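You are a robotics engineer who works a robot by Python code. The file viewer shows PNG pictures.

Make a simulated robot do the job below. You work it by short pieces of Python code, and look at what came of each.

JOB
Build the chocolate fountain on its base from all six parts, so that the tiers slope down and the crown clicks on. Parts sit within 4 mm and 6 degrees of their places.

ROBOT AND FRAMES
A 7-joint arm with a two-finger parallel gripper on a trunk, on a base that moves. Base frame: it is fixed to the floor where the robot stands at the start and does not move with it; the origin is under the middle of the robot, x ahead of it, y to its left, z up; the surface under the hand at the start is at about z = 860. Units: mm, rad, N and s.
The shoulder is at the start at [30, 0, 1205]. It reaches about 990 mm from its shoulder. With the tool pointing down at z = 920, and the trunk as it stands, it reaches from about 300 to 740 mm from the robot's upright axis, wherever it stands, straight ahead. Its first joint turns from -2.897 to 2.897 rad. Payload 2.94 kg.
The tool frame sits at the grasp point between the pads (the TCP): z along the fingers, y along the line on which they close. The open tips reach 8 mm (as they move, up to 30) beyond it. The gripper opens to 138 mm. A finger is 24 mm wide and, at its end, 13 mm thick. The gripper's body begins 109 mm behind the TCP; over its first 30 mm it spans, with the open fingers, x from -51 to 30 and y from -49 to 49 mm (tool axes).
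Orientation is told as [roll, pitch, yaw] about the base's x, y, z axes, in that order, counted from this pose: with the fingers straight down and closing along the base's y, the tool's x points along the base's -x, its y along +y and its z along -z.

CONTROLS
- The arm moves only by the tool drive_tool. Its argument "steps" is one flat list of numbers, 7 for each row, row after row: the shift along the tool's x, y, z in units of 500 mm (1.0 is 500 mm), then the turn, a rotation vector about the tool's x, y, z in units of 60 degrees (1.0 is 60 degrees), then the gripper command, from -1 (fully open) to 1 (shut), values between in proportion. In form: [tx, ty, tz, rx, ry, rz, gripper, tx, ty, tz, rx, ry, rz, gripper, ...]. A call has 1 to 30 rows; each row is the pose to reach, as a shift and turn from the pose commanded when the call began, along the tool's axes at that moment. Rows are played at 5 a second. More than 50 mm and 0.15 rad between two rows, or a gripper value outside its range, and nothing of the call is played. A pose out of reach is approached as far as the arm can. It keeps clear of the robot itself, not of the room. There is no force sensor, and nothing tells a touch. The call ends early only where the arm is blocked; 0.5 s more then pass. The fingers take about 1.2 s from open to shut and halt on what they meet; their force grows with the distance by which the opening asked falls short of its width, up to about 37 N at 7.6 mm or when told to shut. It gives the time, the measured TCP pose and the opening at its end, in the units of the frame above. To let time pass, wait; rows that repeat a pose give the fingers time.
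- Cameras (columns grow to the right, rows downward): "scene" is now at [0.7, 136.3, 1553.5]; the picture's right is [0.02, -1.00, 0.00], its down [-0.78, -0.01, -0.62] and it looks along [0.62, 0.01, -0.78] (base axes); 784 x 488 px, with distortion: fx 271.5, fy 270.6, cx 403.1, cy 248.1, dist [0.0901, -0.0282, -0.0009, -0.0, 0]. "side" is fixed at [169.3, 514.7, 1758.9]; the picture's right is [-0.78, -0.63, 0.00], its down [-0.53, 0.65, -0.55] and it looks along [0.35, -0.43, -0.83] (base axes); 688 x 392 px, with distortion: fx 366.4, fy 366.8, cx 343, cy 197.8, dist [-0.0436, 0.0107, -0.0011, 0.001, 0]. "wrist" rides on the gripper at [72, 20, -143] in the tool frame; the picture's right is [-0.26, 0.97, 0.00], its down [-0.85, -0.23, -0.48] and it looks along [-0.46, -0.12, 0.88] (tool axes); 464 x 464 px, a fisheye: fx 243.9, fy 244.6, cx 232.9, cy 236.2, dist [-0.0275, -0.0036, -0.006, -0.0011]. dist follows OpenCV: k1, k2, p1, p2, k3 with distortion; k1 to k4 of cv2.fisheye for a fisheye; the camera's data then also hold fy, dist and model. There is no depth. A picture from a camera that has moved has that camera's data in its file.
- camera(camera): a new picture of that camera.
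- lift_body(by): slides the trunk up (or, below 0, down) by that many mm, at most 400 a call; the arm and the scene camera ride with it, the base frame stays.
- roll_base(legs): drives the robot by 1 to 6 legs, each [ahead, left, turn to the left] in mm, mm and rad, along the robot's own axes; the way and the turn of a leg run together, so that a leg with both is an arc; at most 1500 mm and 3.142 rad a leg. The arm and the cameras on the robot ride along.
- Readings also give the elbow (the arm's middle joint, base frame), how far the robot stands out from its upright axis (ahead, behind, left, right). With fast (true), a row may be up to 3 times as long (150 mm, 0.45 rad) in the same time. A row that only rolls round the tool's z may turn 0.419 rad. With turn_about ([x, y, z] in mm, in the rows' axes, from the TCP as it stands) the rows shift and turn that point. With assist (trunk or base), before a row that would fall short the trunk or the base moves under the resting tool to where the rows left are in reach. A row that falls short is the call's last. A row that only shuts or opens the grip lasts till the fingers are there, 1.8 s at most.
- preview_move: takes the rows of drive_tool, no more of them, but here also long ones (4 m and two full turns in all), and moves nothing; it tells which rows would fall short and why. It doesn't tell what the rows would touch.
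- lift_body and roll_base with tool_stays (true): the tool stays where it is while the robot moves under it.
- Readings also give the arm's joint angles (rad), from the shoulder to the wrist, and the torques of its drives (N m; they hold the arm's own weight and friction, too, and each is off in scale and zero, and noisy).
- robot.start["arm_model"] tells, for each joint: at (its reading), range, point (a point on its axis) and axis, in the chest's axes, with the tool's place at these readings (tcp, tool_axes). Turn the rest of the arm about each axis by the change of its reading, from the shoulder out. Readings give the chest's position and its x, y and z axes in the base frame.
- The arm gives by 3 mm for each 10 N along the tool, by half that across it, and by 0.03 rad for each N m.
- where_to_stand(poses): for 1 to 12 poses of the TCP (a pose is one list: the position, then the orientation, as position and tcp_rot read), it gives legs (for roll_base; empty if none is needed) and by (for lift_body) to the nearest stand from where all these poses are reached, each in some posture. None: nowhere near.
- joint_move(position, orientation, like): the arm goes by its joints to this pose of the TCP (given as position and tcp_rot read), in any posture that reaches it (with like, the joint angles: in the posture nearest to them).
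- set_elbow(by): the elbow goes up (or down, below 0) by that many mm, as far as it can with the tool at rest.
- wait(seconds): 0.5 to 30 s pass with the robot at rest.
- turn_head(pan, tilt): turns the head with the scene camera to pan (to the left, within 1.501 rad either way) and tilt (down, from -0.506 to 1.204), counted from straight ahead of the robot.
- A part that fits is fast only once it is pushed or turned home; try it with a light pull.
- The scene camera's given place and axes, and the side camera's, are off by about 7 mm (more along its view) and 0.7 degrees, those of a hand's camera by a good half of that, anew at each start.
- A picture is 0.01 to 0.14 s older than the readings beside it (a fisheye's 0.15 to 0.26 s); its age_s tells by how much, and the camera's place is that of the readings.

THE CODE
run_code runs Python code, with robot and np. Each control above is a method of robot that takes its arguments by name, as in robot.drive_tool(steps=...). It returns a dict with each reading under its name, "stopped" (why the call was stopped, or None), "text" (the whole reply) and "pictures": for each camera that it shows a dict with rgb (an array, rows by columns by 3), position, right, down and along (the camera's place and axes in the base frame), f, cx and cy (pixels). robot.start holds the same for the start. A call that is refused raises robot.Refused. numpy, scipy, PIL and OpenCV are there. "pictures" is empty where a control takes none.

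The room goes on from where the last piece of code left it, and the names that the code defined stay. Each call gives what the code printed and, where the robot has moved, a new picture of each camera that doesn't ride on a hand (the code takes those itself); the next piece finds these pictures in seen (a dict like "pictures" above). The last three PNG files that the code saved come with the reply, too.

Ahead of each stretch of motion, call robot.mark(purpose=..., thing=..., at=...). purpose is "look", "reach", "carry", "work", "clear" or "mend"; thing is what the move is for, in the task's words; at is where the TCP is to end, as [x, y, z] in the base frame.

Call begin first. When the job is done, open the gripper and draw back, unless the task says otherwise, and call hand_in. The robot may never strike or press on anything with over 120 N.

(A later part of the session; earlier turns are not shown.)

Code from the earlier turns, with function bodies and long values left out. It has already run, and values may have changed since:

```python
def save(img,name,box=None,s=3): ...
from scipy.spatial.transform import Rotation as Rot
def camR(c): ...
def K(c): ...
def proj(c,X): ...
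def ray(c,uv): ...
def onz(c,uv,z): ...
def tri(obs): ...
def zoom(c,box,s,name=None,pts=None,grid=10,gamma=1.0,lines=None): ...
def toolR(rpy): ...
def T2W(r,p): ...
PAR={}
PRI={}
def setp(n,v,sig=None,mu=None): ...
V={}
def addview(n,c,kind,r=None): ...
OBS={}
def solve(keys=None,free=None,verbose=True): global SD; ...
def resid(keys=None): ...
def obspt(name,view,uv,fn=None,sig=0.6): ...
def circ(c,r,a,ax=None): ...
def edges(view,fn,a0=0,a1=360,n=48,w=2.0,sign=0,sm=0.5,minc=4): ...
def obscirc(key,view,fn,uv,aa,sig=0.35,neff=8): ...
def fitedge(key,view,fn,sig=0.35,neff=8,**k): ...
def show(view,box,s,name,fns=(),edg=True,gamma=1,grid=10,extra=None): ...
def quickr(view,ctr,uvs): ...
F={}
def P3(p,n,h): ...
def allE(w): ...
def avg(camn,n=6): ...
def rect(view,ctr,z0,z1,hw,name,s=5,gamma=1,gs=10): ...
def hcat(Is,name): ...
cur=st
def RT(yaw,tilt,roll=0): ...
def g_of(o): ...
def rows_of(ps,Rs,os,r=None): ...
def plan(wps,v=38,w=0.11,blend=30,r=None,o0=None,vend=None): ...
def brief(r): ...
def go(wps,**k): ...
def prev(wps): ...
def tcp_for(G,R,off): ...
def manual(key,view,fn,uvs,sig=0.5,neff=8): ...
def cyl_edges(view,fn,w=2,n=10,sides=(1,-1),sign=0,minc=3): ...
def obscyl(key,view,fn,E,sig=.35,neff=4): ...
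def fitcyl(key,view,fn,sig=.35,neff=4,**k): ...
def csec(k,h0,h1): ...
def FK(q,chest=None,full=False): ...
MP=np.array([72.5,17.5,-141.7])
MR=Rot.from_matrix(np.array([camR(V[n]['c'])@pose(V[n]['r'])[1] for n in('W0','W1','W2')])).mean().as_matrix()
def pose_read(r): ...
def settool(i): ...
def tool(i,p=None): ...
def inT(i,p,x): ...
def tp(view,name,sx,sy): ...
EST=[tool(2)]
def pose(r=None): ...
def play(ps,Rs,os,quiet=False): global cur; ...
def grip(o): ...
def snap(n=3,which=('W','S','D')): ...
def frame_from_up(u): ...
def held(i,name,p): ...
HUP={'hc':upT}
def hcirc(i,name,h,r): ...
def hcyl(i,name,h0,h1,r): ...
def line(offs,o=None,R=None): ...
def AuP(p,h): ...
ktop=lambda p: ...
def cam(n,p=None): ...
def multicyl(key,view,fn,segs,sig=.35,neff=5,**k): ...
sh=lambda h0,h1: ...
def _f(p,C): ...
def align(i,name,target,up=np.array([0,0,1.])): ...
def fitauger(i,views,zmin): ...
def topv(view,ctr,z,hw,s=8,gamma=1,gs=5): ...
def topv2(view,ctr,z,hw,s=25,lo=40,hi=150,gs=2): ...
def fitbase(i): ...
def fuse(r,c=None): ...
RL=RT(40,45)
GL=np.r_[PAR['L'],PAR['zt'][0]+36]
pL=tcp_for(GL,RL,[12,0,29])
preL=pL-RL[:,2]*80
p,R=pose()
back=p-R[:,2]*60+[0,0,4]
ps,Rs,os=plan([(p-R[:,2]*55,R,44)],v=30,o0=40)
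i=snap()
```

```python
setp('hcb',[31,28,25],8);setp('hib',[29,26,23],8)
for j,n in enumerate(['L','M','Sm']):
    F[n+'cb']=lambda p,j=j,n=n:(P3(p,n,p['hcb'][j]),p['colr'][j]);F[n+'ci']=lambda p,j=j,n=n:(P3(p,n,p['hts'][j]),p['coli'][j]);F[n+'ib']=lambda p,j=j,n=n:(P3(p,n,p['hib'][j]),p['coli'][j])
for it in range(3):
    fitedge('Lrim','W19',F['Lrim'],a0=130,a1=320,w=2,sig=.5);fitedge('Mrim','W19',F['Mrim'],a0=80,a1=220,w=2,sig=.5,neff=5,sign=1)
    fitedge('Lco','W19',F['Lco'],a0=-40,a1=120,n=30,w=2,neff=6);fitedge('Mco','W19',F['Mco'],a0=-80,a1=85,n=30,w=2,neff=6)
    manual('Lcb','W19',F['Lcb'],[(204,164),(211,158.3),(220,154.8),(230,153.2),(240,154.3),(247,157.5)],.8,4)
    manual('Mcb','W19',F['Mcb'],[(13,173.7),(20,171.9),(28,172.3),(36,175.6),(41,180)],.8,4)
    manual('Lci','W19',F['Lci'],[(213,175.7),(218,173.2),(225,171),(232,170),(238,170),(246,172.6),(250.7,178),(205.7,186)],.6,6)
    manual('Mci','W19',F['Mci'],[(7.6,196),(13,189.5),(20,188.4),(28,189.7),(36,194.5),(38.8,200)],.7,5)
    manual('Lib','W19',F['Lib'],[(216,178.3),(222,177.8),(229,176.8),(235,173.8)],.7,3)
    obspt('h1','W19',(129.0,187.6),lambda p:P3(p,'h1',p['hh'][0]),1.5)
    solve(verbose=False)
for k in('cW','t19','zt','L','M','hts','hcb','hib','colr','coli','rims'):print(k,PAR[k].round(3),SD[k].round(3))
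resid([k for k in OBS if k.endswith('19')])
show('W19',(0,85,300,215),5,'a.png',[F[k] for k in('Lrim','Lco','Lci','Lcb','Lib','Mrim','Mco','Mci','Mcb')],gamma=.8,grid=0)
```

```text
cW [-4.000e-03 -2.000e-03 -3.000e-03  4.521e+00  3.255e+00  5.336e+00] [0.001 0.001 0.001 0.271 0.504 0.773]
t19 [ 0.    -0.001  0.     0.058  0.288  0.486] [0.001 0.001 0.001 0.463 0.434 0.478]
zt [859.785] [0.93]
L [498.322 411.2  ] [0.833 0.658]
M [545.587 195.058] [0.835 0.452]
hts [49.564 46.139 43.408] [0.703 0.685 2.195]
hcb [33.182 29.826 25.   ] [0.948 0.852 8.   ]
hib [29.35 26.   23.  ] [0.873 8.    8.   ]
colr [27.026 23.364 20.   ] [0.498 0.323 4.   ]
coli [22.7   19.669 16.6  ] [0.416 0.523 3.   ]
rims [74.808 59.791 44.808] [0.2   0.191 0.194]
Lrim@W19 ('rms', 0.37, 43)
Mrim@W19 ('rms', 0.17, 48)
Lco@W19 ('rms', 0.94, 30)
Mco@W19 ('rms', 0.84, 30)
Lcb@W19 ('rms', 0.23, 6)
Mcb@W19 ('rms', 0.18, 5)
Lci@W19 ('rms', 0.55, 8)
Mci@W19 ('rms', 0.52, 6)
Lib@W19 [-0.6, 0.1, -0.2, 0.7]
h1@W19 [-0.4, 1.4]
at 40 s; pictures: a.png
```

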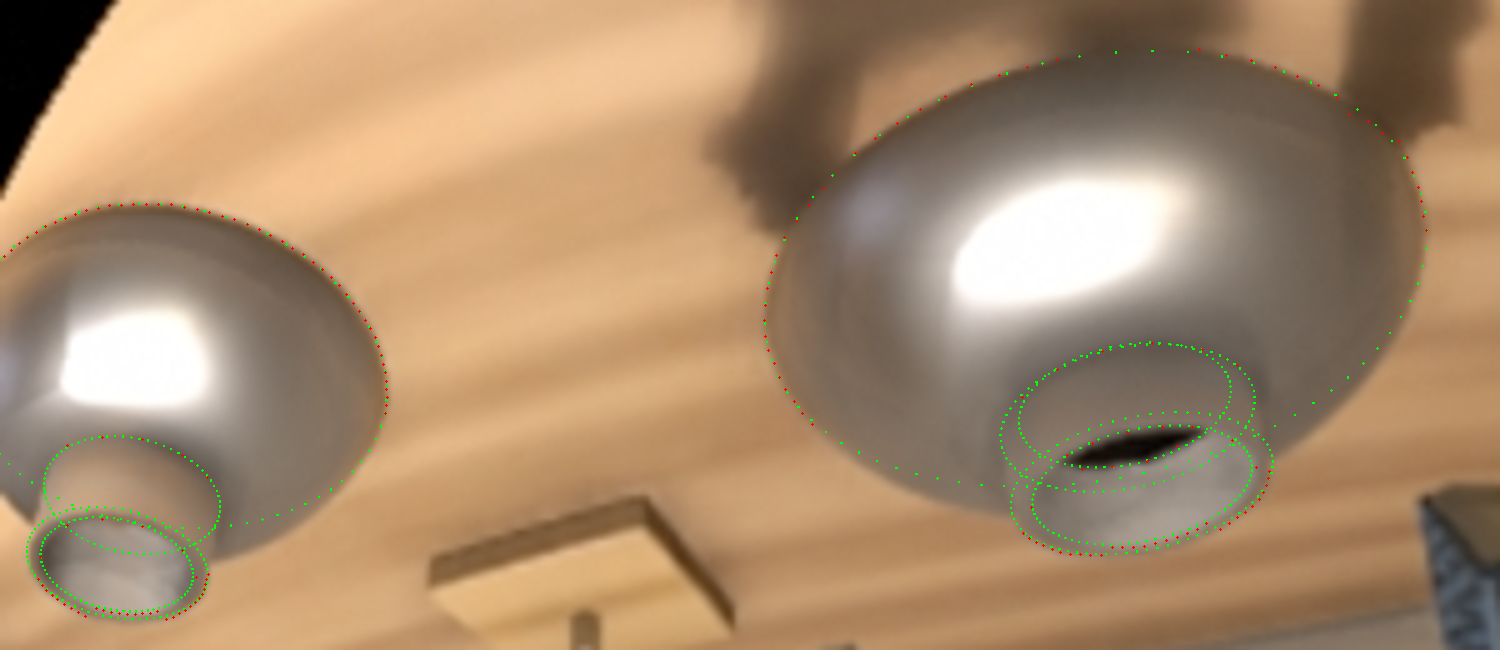

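```python
EST[0]=tool(19)
zt=PAR['zt'][0];GL=np.r_[PAR['L'],zt+35.5];pL=tcp_for(GL,RL,[12,0,28.7])
go([(pL,RL,72)],v=24)
i=snap()
for it in range(2):
    fitedge('Lrim','W20',F['Lrim'],a0=130,a1=310,w=2.5,sig=.5);fitedge('Lco','W20',F['Lco'],a0=-30,a1=110,n=30,w=2,neff=5,sig=.5)
    solve([k for k in OBS if k.endswith('W20')],verbose=False,free=['t20'])
p,R=tool(20);print('corner',inT(20,PAR,[12,0,28.7]).round(1),'aim',GL.round(1),((GL-p)@R).round(1))
show('W20',(110,60,340,290),5,'a.png',[F[k] for k in('Lrim','Lco','Lcb')],gamma=.8,grid=0)
```

```text
t 41.5 pos [491.4, 403.9, 925.0] rot [0.004, -0.783, 0.695] open 72.5 stopped None 
 q [-0.182, 0.916, 0.654, 2.039, 0.546, -0.597, -0.885] 
 tau [-0.49, -19.57, 4.9, -3.21, -0.53, -0.88, 0.18] chest [-0.3, -0.3, 1203.8] elbow [325.5, 77.6, 1402.3]
 est [490.8 404.4 924.9] [  0.16 -44.88  39.88] aim [489.3 403.6 924.1]
snap 20 [490.3 404.7 924.5] [0.9 0.6 0.6]
corner [497.2 410.9 896.5] aim [498.3 411.2 895.3] [12.1 -0.4 30.3]
at 42 s; pictures: scene, side, a.png
```

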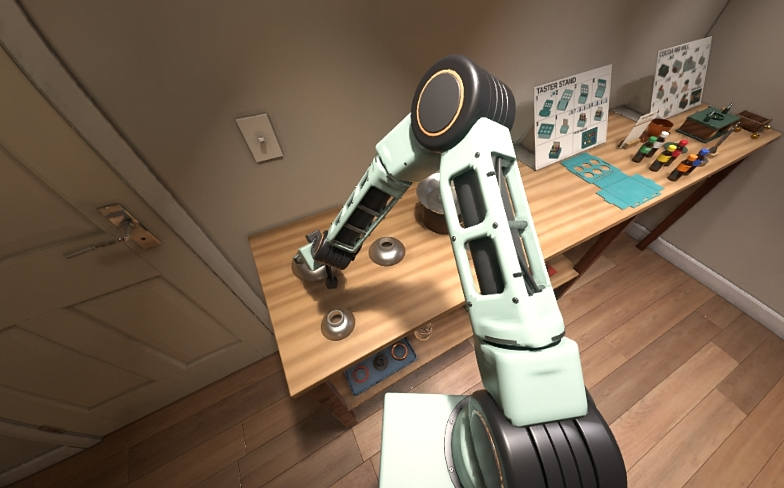

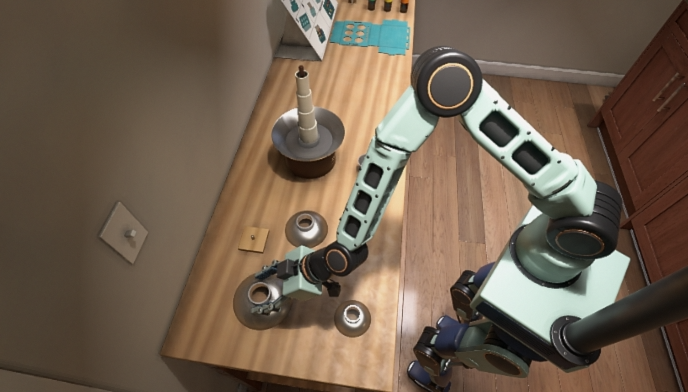

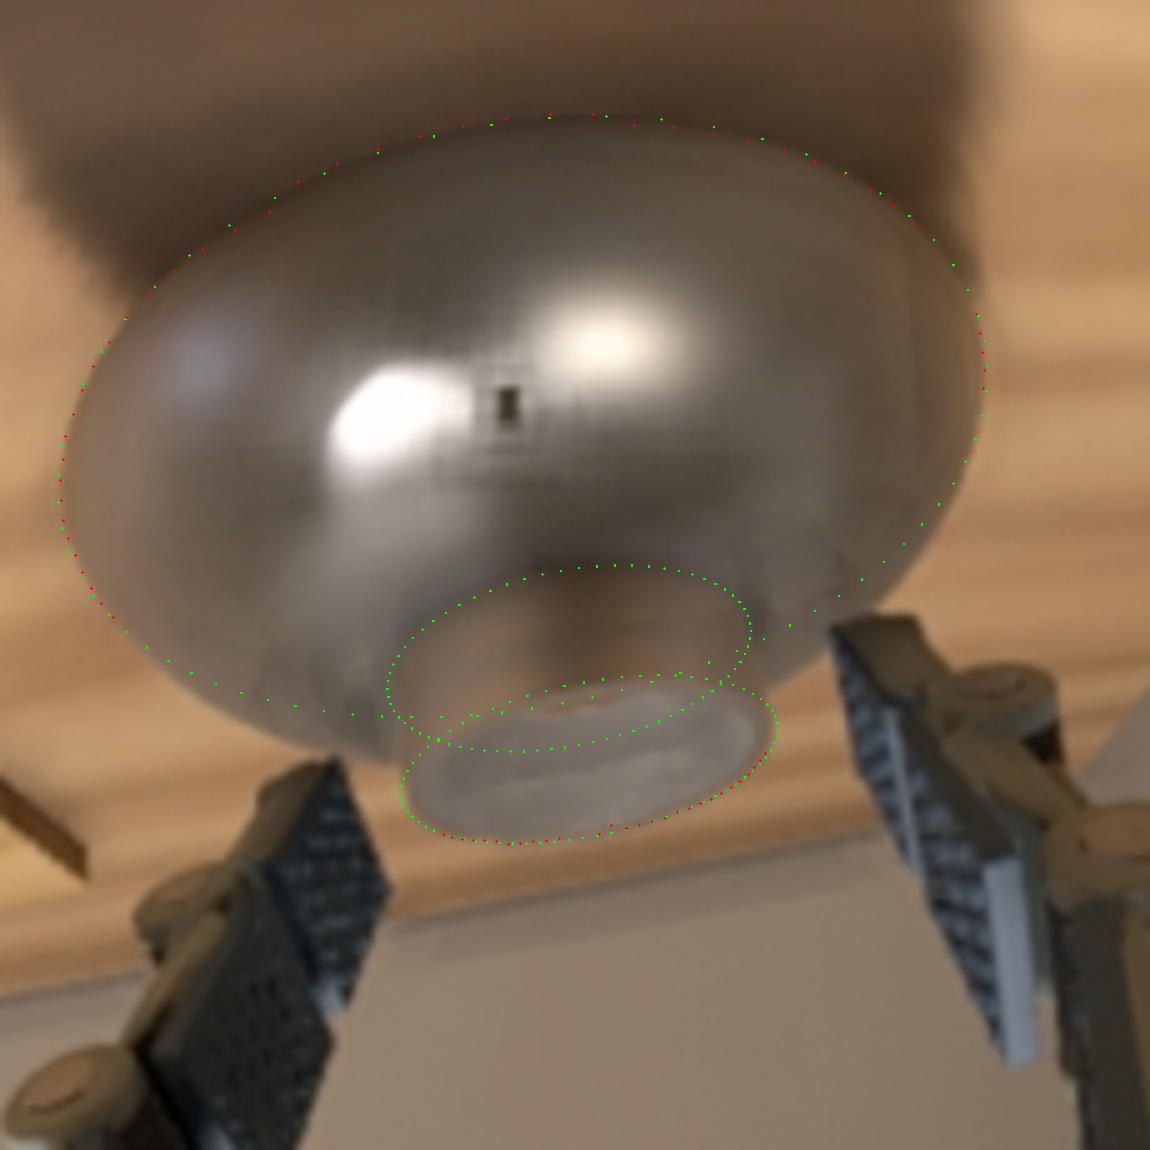

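```python
EST[0]=tool(20);p,R=pose();p1=p+(GL-inT(20,PAR,[12,0,28.7]))
play([p1,p1,p1],[R]*3,[64,57,0])
i=snap()
show('W21',(110,60,340,290),5,'a.png',[F[k] for k in('Lrim','Lco','Lcb')],gamma=.8,grid=0)
```

```text
t 42.7 pos [490.8, 404.7, 923.7] rot [0.004, -0.783, 0.695] open 52.8 stopped None 
 q [-0.18, 0.92, 0.653, 2.037, 0.543, -0.597, -0.883] 
 tau [-1.06, -19.33, 4.72, -3.61, -0.4, -0.94, 0.11] chest [-0.4, -0.4, 1203.8] elbow [322.8, 74.5, 1400.6]
 est [491.  404.3 923.5] [  0.23 -44.87  39.77] aim [489.4 403.6 924.1]
snap 21 [490.4 404.1 923.3] [0.8 0.4 0.4]
at 43 s; pictures: scene, side, a.png
```

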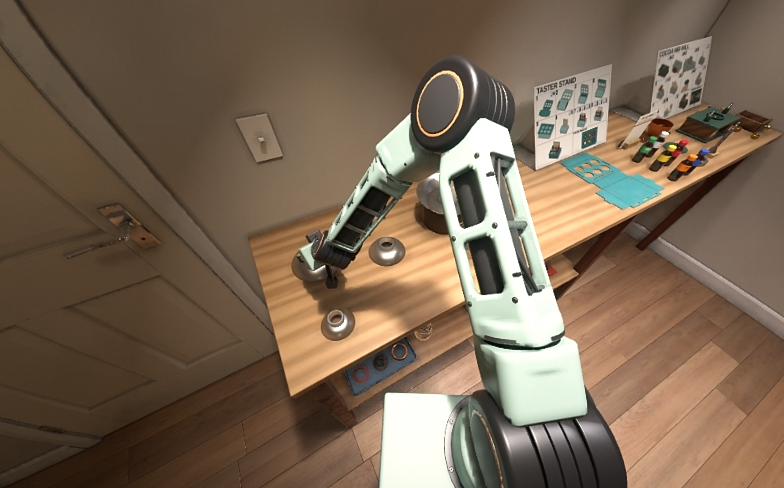

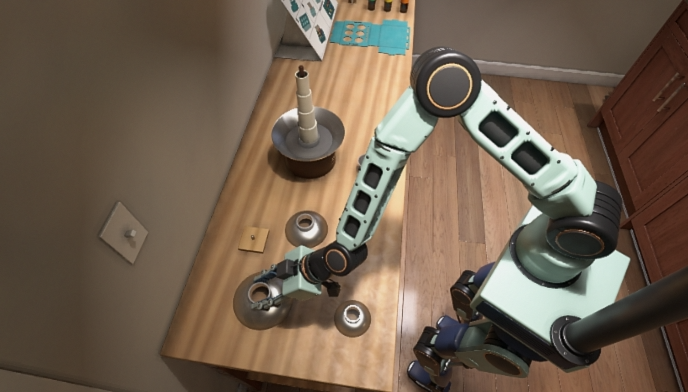

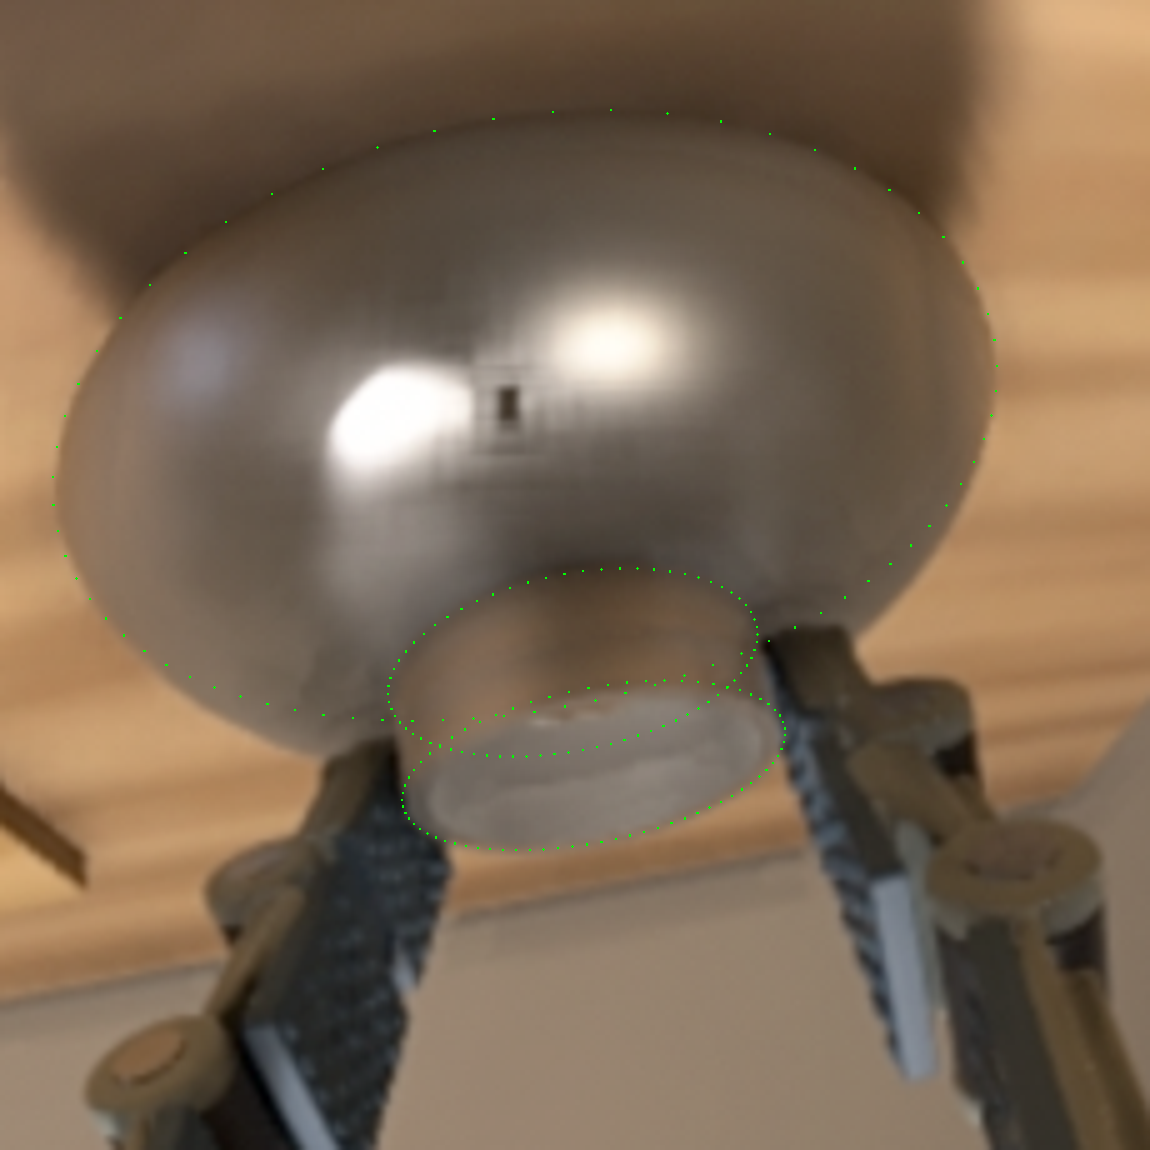

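```python
p,R=pose()
def newheld(name,i,origin):
    p,R=tool(i);HUP[name]=R[2].copy();o=(np.array(origin)-p)@R;o[1]=o[1]*0.3
    setp(name,np.r_[o,0,0],[2,1,2,.02,.02]);return o
oL=newheld('hL',21,np.r_[PAR['L'],zt]);print(oL,HUP['hL'])
def Rupright(name,yaw):
    u=HUP[name];u=u/np.linalg.norm(u);y=np.array([0,1.,0]);y=y-u*(u@y);y/=np.linalg.norm(y);x=np.cross(y,u)
    return Rot.from_euler('z',yaw,degrees=True).as_matrix()@np.array([x,y,u])
def carry(name,src,o,rr,hib,zrim,zend,yaw=14,lift=60,v=38):
    p,R=pose();Rb=Rupright(name,yaw);C=np.r_[PAR['Ct'][:2],0];u=np.r_[np.array(src)-C[:2],0];u/=np.linalg.norm(u)
    yaw0=cur['tcp_rot'][2]*57.3;Rm=Rupright(name,yaw+(yaw0-yaw)*.25)
    wps=[(p+[0,0,lift],R,0),(tcp_for(C+u*(rr+55)+[0,0,zrim],Rm,o),Rm,0),(tcp_for(C+[0,0,zrim],Rb,o),Rb,0),(tcp_for(C+[0,0,zend-hib],Rb,o),Rb,0)]
    return wps
wps=carry('hL',PAR['L'],oL,75,29.4,1223,1197)
prev(wps)
ps,Rs,os=plan(wps,v=36,blend=30);print(len(ps))
for q,Rq in zip(ps,Rs):
    oo=q+Rq@oL;print(round(np.linalg.norm(oo[:2]-PAR['B'])),round(oo[2]),end=' | ')
```

```text
[3.72453387e+01 4.64801309e-02 5.24856004e+01] [-0.70517086  0.00273576 -0.70903214]
every row is in reach
22
457 873 | 456 900 | 445 929 | 421 953 | 396 977 | 371 1000 | 346 1023 | 321 1046 | 295 1070 | 270 1093 | 245 1116 | 220 1139 | 195 1163 | 170 1186 | 144 1209 | 115 1221 | 81 1223 | 47 1223 | 15 1220 | 1 1201 | 0 1178 | 0 1168 |
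at 43 s; pictures: scene, side
```

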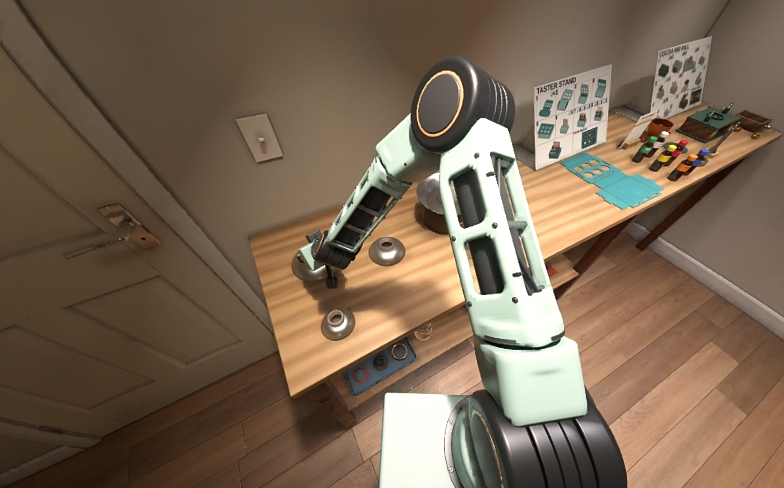

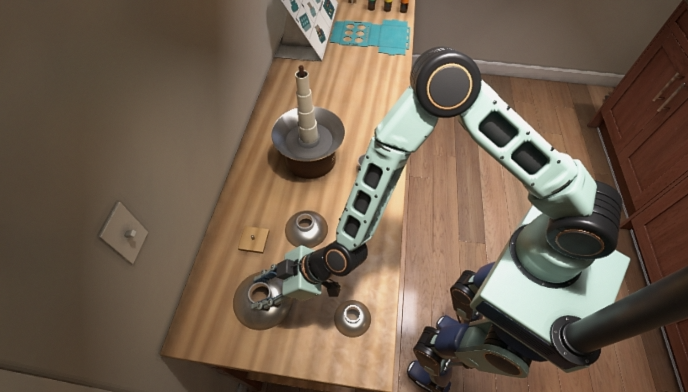

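```python
wps=carry('hL',PAR['L'],oL,75,29.4,1230,1197)
robot.mark(purpose='carry',thing='large tier',at=[float(x) for x in tcp_for([*PAR['B'],1019.7-29.4],Rupright('hL',14),oL)])
go(wps,v=36,blend=30)
i=snap()
def tierF(i,name,j):
    G={}
    G['rim']=hcirc(i,name,lambda p:p['hrim'][0],lambda p:p['rims'][j]);G['co']=hcirc(i,name,lambda p:p['hts'][j],lambda p:p['colr'][j])
    G['ci']=hcirc(i,name,lambda p:p['hts'][j],lambda p:p['coli'][j]);G['cb']=hcirc(i,name,lambda p:p['hcb'][j],lambda p:p['colr'][j]);return G
G=tierF(i,'hL',0)
show('W22',(90,0,340,270),4,'a.png',[G['rim'],G['co'],G['cb'],F['bowl']],gamma=.8,grid=0)
show('D22',(260,25,350,115),10,'b.png',[G['rim'],G['co']],gamma=.8)
show('S22',(420,85,510,175),10,'c.png',[G['rim'],G['co']],gamma=.8)
```

```text
t 47.5 pos [690.4, -2.4, 1231.8] rot [-0.002, -0.786, 0.249] open 52.8 stopped None 
 q [-0.204, 0.33, -0.379, 1.686, 0.808, 0.518, -0.946] 
 tau [-1.05, -17.98, -1.45, -9.32, 0.31, -0.82, 0.15] chest [-0.2, -0.4, 1204.4] elbow [176.1, 15.6, 1536.1]
 est [ 690.1   -2.1 1231.1] [ -0.2  -45.02  14.31] aim [ 688.8   -2.7 1231.1]
snap 22 [ 689.9   -1.4 1231. ] [0.4 1.  0.6]
at 48 s; pictures: scene, side, a.png, b.png, c.png
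```

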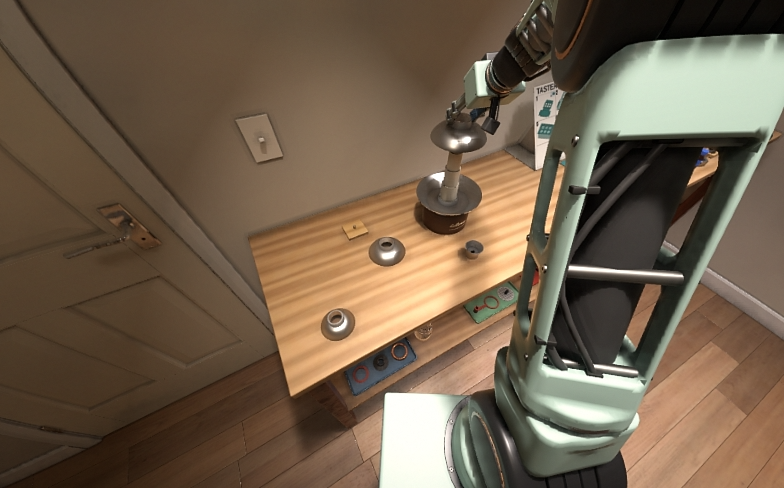

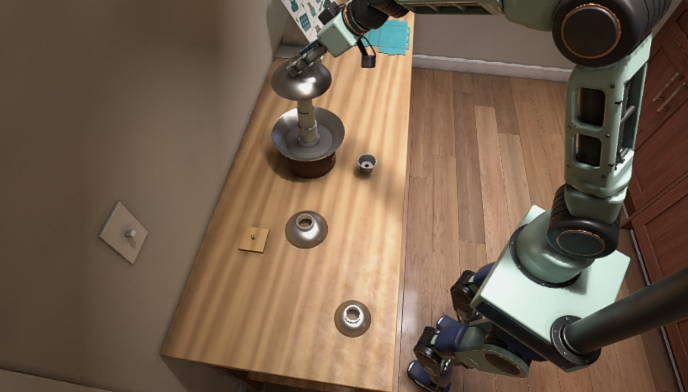

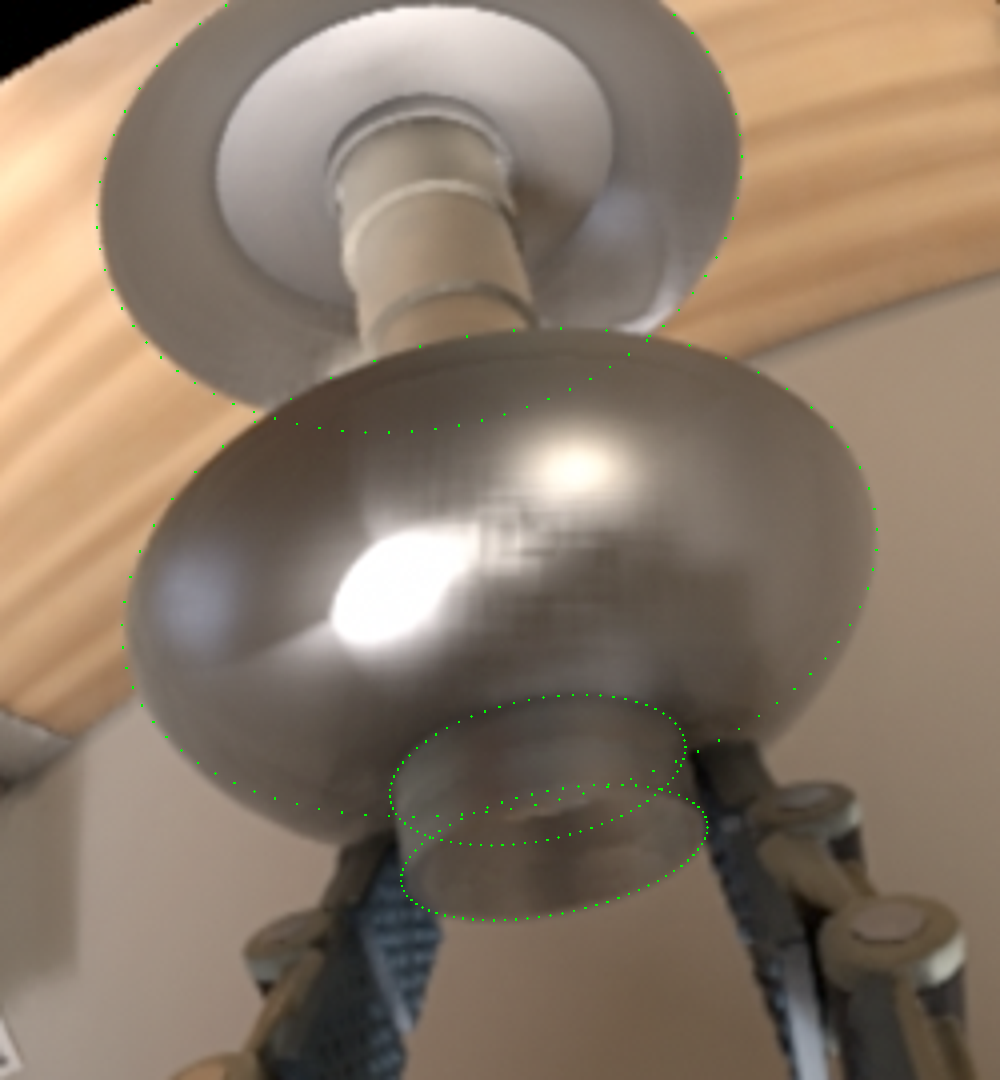

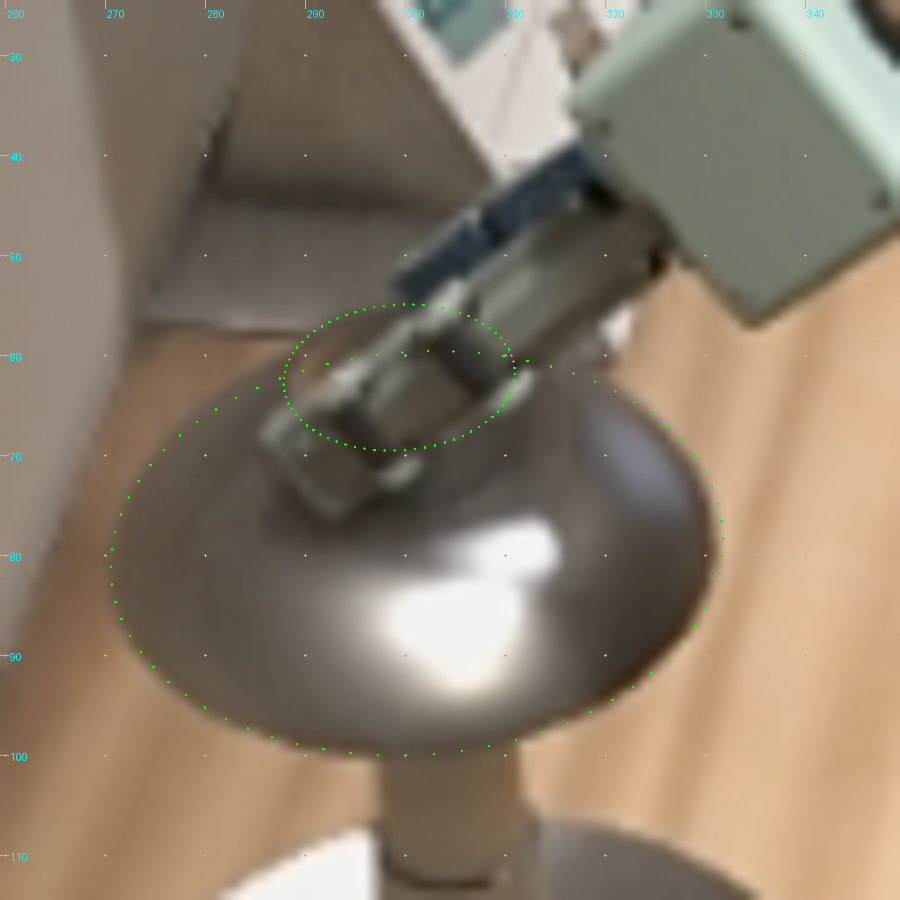

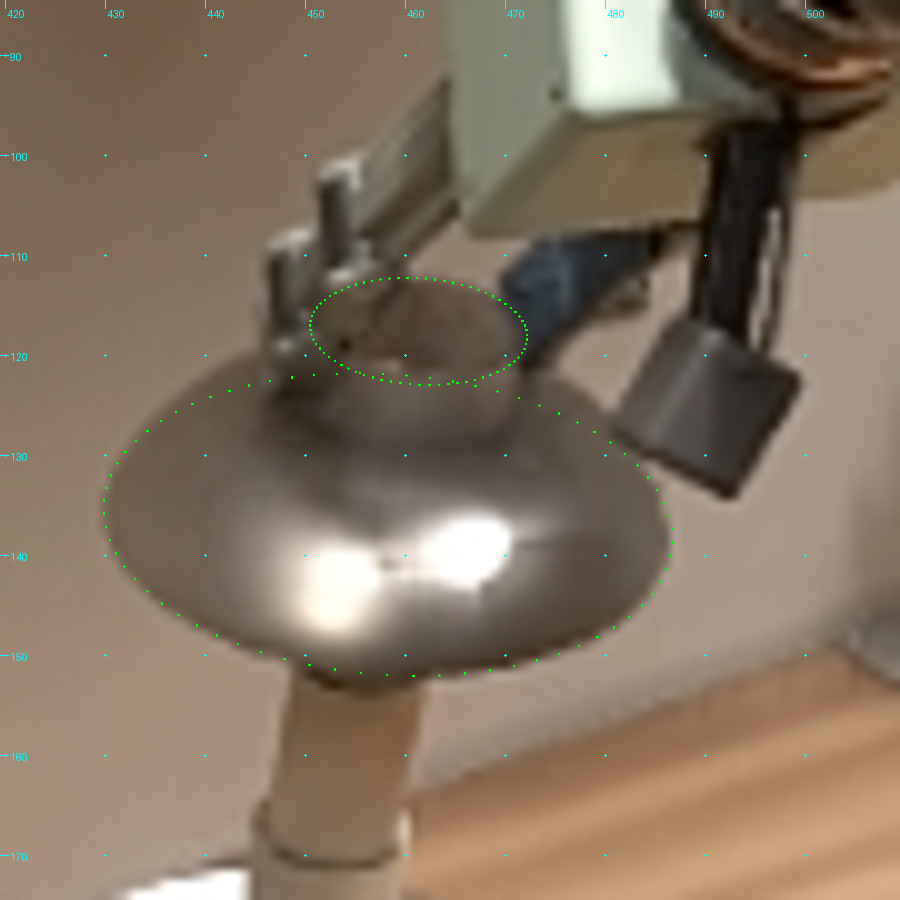

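```python
def fittier(i,name,j,views='WDS',base=True,full=False,extra=()):
    G=tierF(i,name,j);v='W%d'%i
    for it in range(2):
        if 'W' in views: fitedge('hrim',v,G['rim'],a0=100,a1=290,w=2,sig=.4,sign=1)
        if 'D' in views: fitedge('hrim','D%d'%i,G['rim'],a0=60,a1=230,w=1.5,sig=.35,sign=1,neff=6)
        if 'S' in views: fitedge('hrim','S%d'%i,G['rim'],a0=80,a1=265,w=1.5,sig=.35,sign=1,neff=6)
        if base:
            fitedge('bowl',v,F['bowl'],a0=55,a1=130,n=20,w=2,neff=4);fitedge('bowlb',v,F['bowl'],a0=255,a1=330,n=20,w=2,neff=4)
            fitedge('floor',v,F['floor'],a0=90,a1=300,w=2,sig=.5)
            fitedge('so',v,F['so'],a0=150,a1=240,n=16,neff=4,w=1.5,sign=-1)
        for f in extra:f()
        solve([k for k in OBS if k.split('@')[-1] in (v,'D%d'%i,'S%d'%i) or k.startswith('hrim@') and k[5:] and int(k[6:])>=i-2],verbose=False,free=['t%d'%i,name])
    resid([k for k in OBS if k.split('@')[-1] in (v,'D%d'%i,'S%d'%i)])
    o,A=held(i,name,PAR);c=o+A[:,2]*PAR['hib'][j]
    print('collar bottom',c.round(1),'axis',A[:,2].round(4),'B',PAR['B'].round(1),'Ct',PAR['Ct'].round(1),name,PAR[name].round(3));return c,A
c,A=fittier(22,'hL',0)
```

```text
hrim@W22 ('rms', 0.41, 46)
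hrim@D22 ('rms', 0.23, 47)
hrim@S22 ('rms', 0.31, 44)
bowl@W22 ('rms', 0.44, 20)
bowlb@W22 ('rms', 0.45, 18)
floor@W22 ('rms', 0.1, 48)
so@W22 ('rms', 0.3, 16)
collar bottom [ 701.2    1.8 1196.9] axis [-0.0208  0.0115  0.9997] B [6.986e+02 1.000e-01] Ct [6.9900e+02 1.0000e-01 1.1838e+03] hL [ 3.7016e+01  1.6600e-01  5.3849e+01 -1.5000e-02  7.0000e-03]
at 48 s; pictures: none, as the robot has not moved
```

```python
def addcollar(i,name,j,a0=-45,a1=75):
    G=tierF(i,name,j);return lambda:fitedge('hco','W%d'%i,G['co'],a0=a0,a1=a1,n=30,w=2,neff=5,sig=.4)
PRI['hL']=(np.r_[oL,0,0],np.array([1,.7,1,.007,.005]))
c,A=fittier(22,'hL',0,extra=[addcollar(22,'hL',0)])
EST[0]=tool(22);p,R=pose()
def colaxis(z):
    f=(z-950)/234;return np.r_[PAR['B']*(1-f)+PAR['Ct'][:2]*f,z]
def place(i,name,j,z,k=1.0):
    p,R=tool(i);o,A=held(i,name,PAR);c=o+A[:,2]*PAR['hib'][j];dR=Rot.from_rotvec(np.cross(A[:,2],[0,0,1])*k).as_matrix()
    return colaxis(z)-dR@(c-p),dR@R
p1,R1=place(22,'hL',0,1081,.7);print((p1-p).round(1))
fr=np.cumsum([.4,.8,1,1,1,.8,.4]);fr/=fr[-1]
play([np.r_[p1[:2],p[2]+(p1[2]-p[2])*f] for f in fr],[R1]*7,[0]*7)
i=snap()
G=tierF(i,'hL',0)
show('W23',(90,0,340,370),3,'a.png',[G['rim'],G['co'],F['bowl'],F['Ct']],gamma=.8,grid=0)
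show('W23',(170,170,290,290),8,'b.png',[G['co']],gamma=.7)
```

```text
hrim@W22 ('rms', 0.37, 46)
hrim@D22 ('rms', 0.29, 47)
hrim@S22 ('rms', 0.27, 43)
bowl@W22 ('rms', 0.46, 20)
bowlb@W22 ('rms', 0.51, 18)
floor@W22 ('rms', 0.1, 48)
so@W22 ('rms', 0.29, 16)
hco@W22 ('rms', 0.32, 30)
collar bottom [ 701.     1.8 1197.1] axis [-0.0174  0.0087  0.9998] B [6.986e+02 1.000e-01] Ct [6.9900e+02 1.0000e-01 1.1838e+03] hL [ 3.6960e+01  2.3100e-01  5.3322e+01 -1.1000e-02  3.0000e-03]
[  -1.7   -1.9 -116. ]
t 49.3 pos [688.0, -3.0, 1116.4] rot [0.009, -0.772, 0.238] open 52.8 stopped None 
 q [-0.009, 0.461, -0.145, 1.824, 1.229, 0.326, -1.429] 
 tau [-1.12, -19.33, -0.71, -8.16, 0.2, 0.0, 0.18] chest [-0.3, -0.5, 1204.6] elbow [219.9, -4.1, 1512.8]
 est [ 687.9   -3.2 1115.7] [  0.64 -44.21  13.59] aim [ 688.4   -3.2 1115.6]
snap 23 [ 688.    -3.  1115.6] [0.3 0.3 0.6]
at 49 s; pictures: scene, side, a.png, b.png
```

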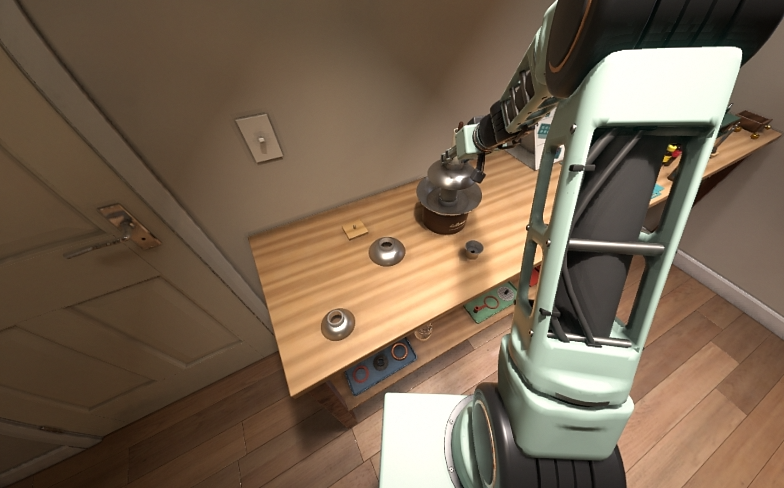

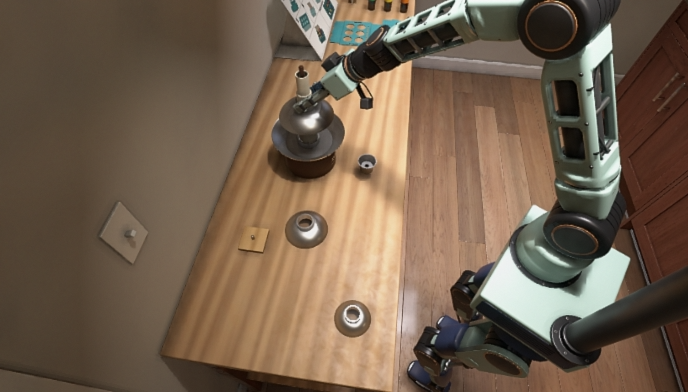

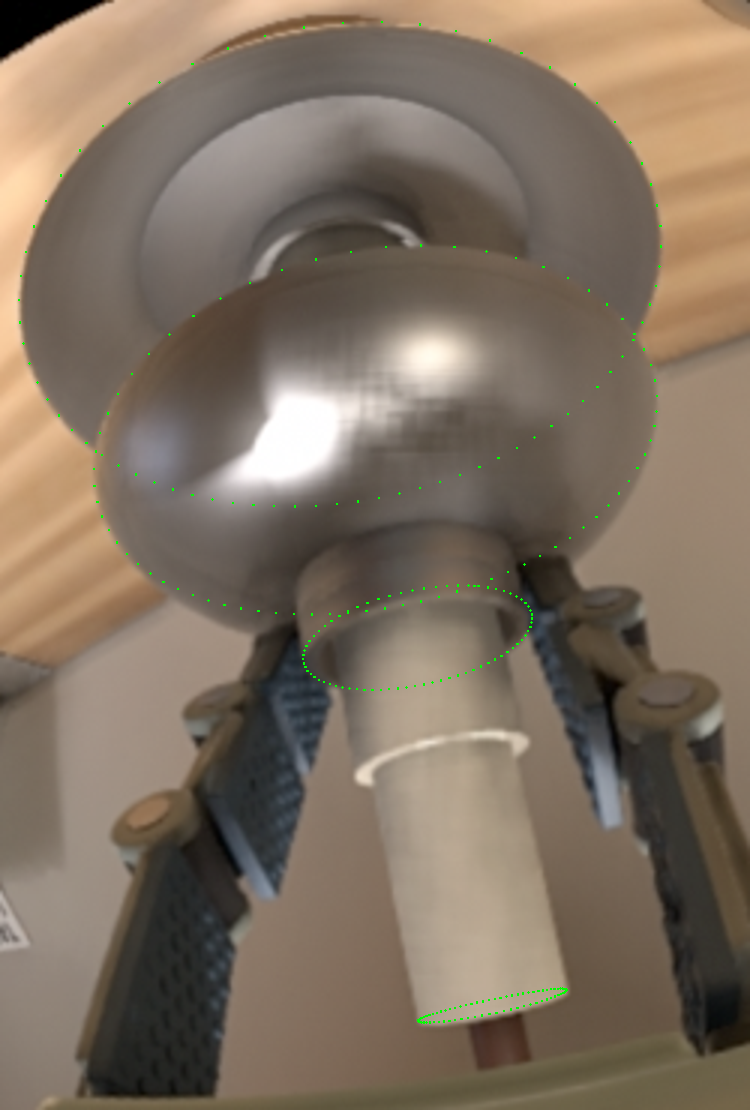

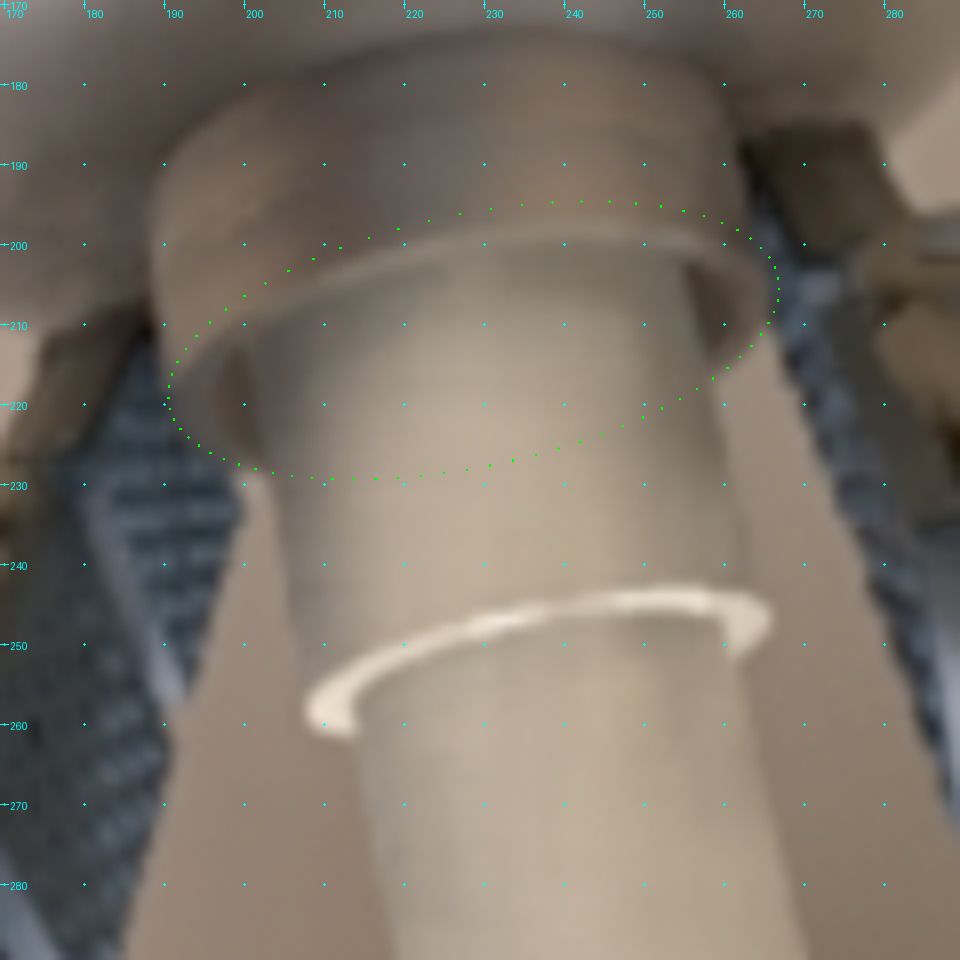

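```python
def colcirc(h,r): return lambda p:(np.r_[p['B']+(p['Ct'][:2]-p['B'])*h(p)/234,p['Ct'][2]-p['hcol'][0]+h(p)],r(p))
def colcyl(k,h0,h1): return lambda p:(colcirc(lambda p:h0,lambda p:0)(p)[0],colcirc(lambda p:h1,lambda p:0)(p)[0],p['cr'][k])
F['Cs2']=colcirc(lambda p:p['ch'][2],lambda p:p['cr'][2]);F['Cs1']=colcirc(lambda p:p['ch'][1],lambda p:p['cr'][1]);F['Cs0']=colcirc(lambda p:p['ch'][0],lambda p:p['cr'][0])
setp('cot',[26,22.5,19],2);setp('gripr',[26.5,23,19.5],[.3,1,1])
def upd(i,name,j):
    return hcirc(i,name,lambda p:p['hts'][j],lambda p:p['cot'][j])
OBS.pop('hco@W22');OBS.pop('Lco@W20');
for k,v in(('Lco','W19'),):
    fitedge(k,v,lambda p:(P3(p,'L',p['hts'][0]),p['cot'][0]),a0=-40,a1=120,n=30,w=2,neff=4,sig=.6)
G=tierF(23,'hL',0)
for it in range(2):
    fitedge('hco','W22',upd(22,'hL',0),a0=-45,a1=75,n=30,w=2,neff=4,sig=.5)
    manual('hco','W23',upd(23,'hL',0),[(205,206.8),(215,202.6),(225,199.4),(240,197.4),(252,198),(259,199.8)],.5,4)
    fitcyl('hcs','W23',hcyl(23,'hL',38,47,lambda p:p['gripr'][0]),w=2,n=5,neff=2,sides=(-1,),sig=.6)
    fitedge('hrim','W23',G['rim'],a0=100,a1=290,w=2,sig=.5);fitedge('hrim','D23',G['rim'],a0=60,a1=230,w=1.5,neff=6,sig=.4);fitedge('hrim','S23',G['rim'],a0=80,a1=265,w=1.5,neff=6,sig=.5)
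    fitedge('bowl','W23',F['bowl'],a0=95,a1=300,w=2,neff=6,sig=.5);fitedge('floor','W23',F['floor'],a0=120,a1=280,w=2,sig=.5,neff=6)
    fitcyl('Cc','W23',colcyl(3,186,228),w=2,neff=5);fitedge('Ct','W23',F['Ct'],a0=135,a1=250,n=20,neff=3,w=2.5,sign=-1)
    fitedge('Cs2','W23',F['Cs2'],a0=125,a1=265,n=20,neff=4,w=2.5,sign=-1)
    solve([k for k in OBS if k[-2:] in('22','23','19') or k.startswith('L')],verbose=False,free=['t23','t22','t19','hL','cot','gripr','hts','L'])
resid([k for k in OBS if k.endswith('23') or k.endswith('22')])
o,A=held(23,'hL',PAR);c=o+A[:,2]*29.4;print(c.round(1),A[:,2].round(4),colaxis(c[2]).round(1),PAR['hL'].round(3),PAR['cot'],PAR['hts'],PAR['t23'].round(3))
show('W23',(90,0,340,370),3,'a.png',[G['rim'],upd(23,'hL',0),F['bowl'],F['Ct']],gamma=.8,grid=0)
show('D23',(265,60,350,150),10,'b.png',[G['rim']],gamma=.8)
```

```text
hrim@W22 ('rms', 0.38, 46)
hrim@D22 ('rms', 0.29, 47)
hrim@S22 ('rms', 0.29, 43)
bowl@W22 ('rms', 0.47, 20)
bowlb@W22 ('rms', 0.51, 18)
floor@W22 ('rms', 0.11, 48)
so@W22 ('rms', 0.29, 16)
hco@W22 ('rms', 0.27, 30)
hco@W23 ('rms', 0.39, 6)
hcs@W23 ('rms', 0.46, 5)
hrim@W23 ('rms', 0.51, 40)
hrim@D23 ('rms', 0.19, 43)
hrim@S23 ('rms', 0.24, 34)
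bowl@W23 ('rms', 0.38, 47)
floor@W23 ('rms', 0.13, 41)
Cc@W23 ('rms', 0.2, 20)
Ct@W23 ('rms', 0.34, 20)
Cs2@W23 ('rms', 0.31, 20)
[6.9810e+02 2.0000e-01 1.0802e+03] [7.9e-03 7.0e-04 1.0e+00] [6.9880e+02 1.0000e-01 1.0802e+03] [ 3.7136e+01  2.2200e-01  5.3326e+01 -6.0000e-03  3.0000e-03] [25.57451351 22.5        19.        ] [50.46954877 46.15489785 42.        ] [ 0.     0.002 -0.    -0.054 -0.107 -0.574]
at 49 s; pictures: a.png, b.png
```

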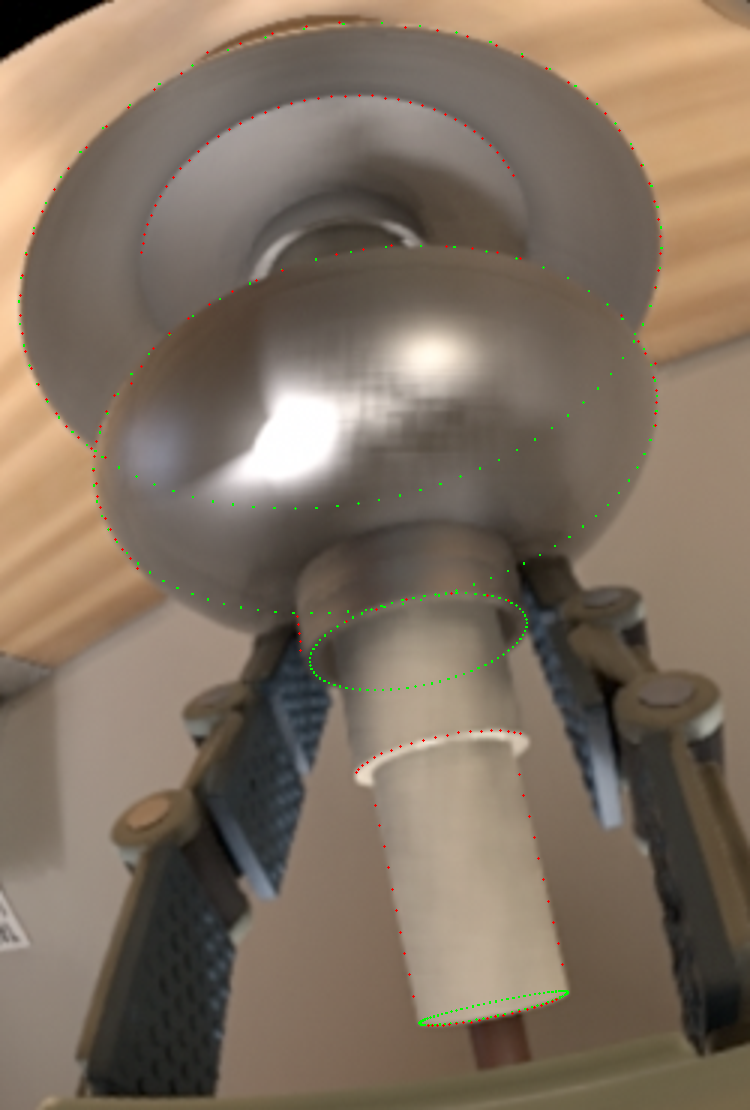

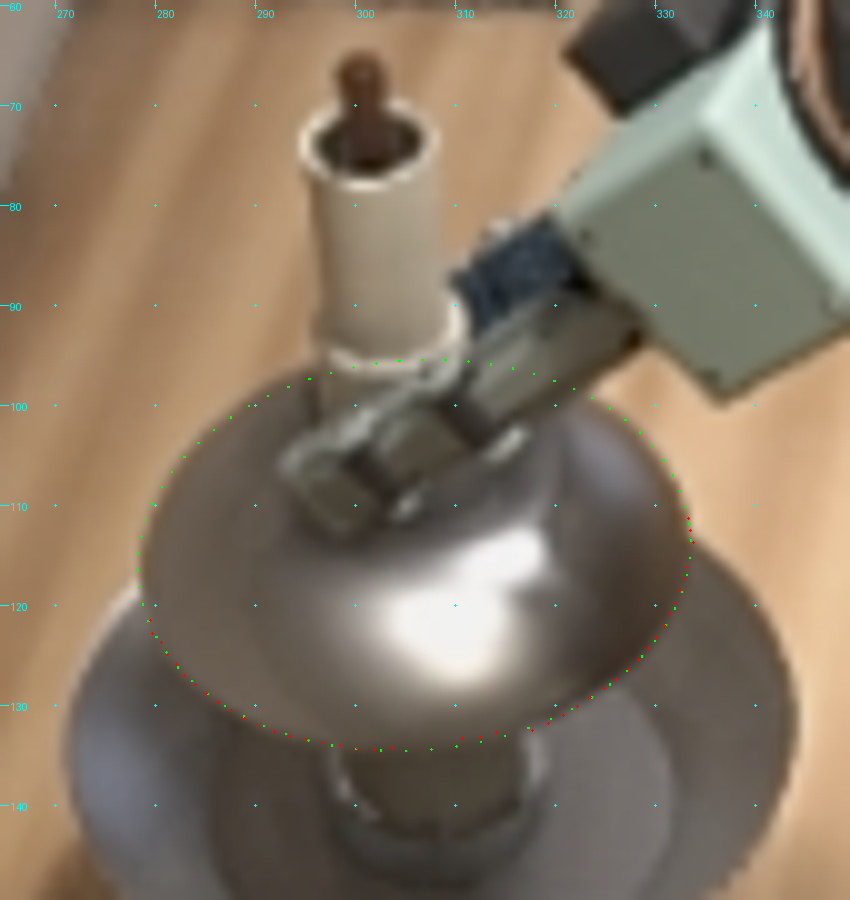

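```python
EST[0]=tool(23);p,R=pose()
p1,R1=place(23,'hL',0,c[2],.7);print((p1-p).round(1))
play([p1-[0,0,z] for z in(2,5,8,11.5)],[R1]*4,[0]*4)
```

```text
[ 0.5 -0.2 -0. ]
t 50.4 pos [688.2, -2.5, 1104.2] rot [0.012, -0.779, 0.24] open 52.8 stopped None 
 q [0.033, 0.476, -0.091, 1.838, 1.318, 0.297, -1.536] 
 tau [-0.66, -20.46, -0.14, -7.71, 0.15, 0.05, 0.18] chest [-0.2, -0.4, 1204.5] elbow [226.4, -7.9, 1507.3]
 est [ 688.2   -2.3 1104.2] [  0.64 -44.65  13.78] aim [ 688.5   -3.3 1103.5]
at 50 s; pictures: scene, side
```

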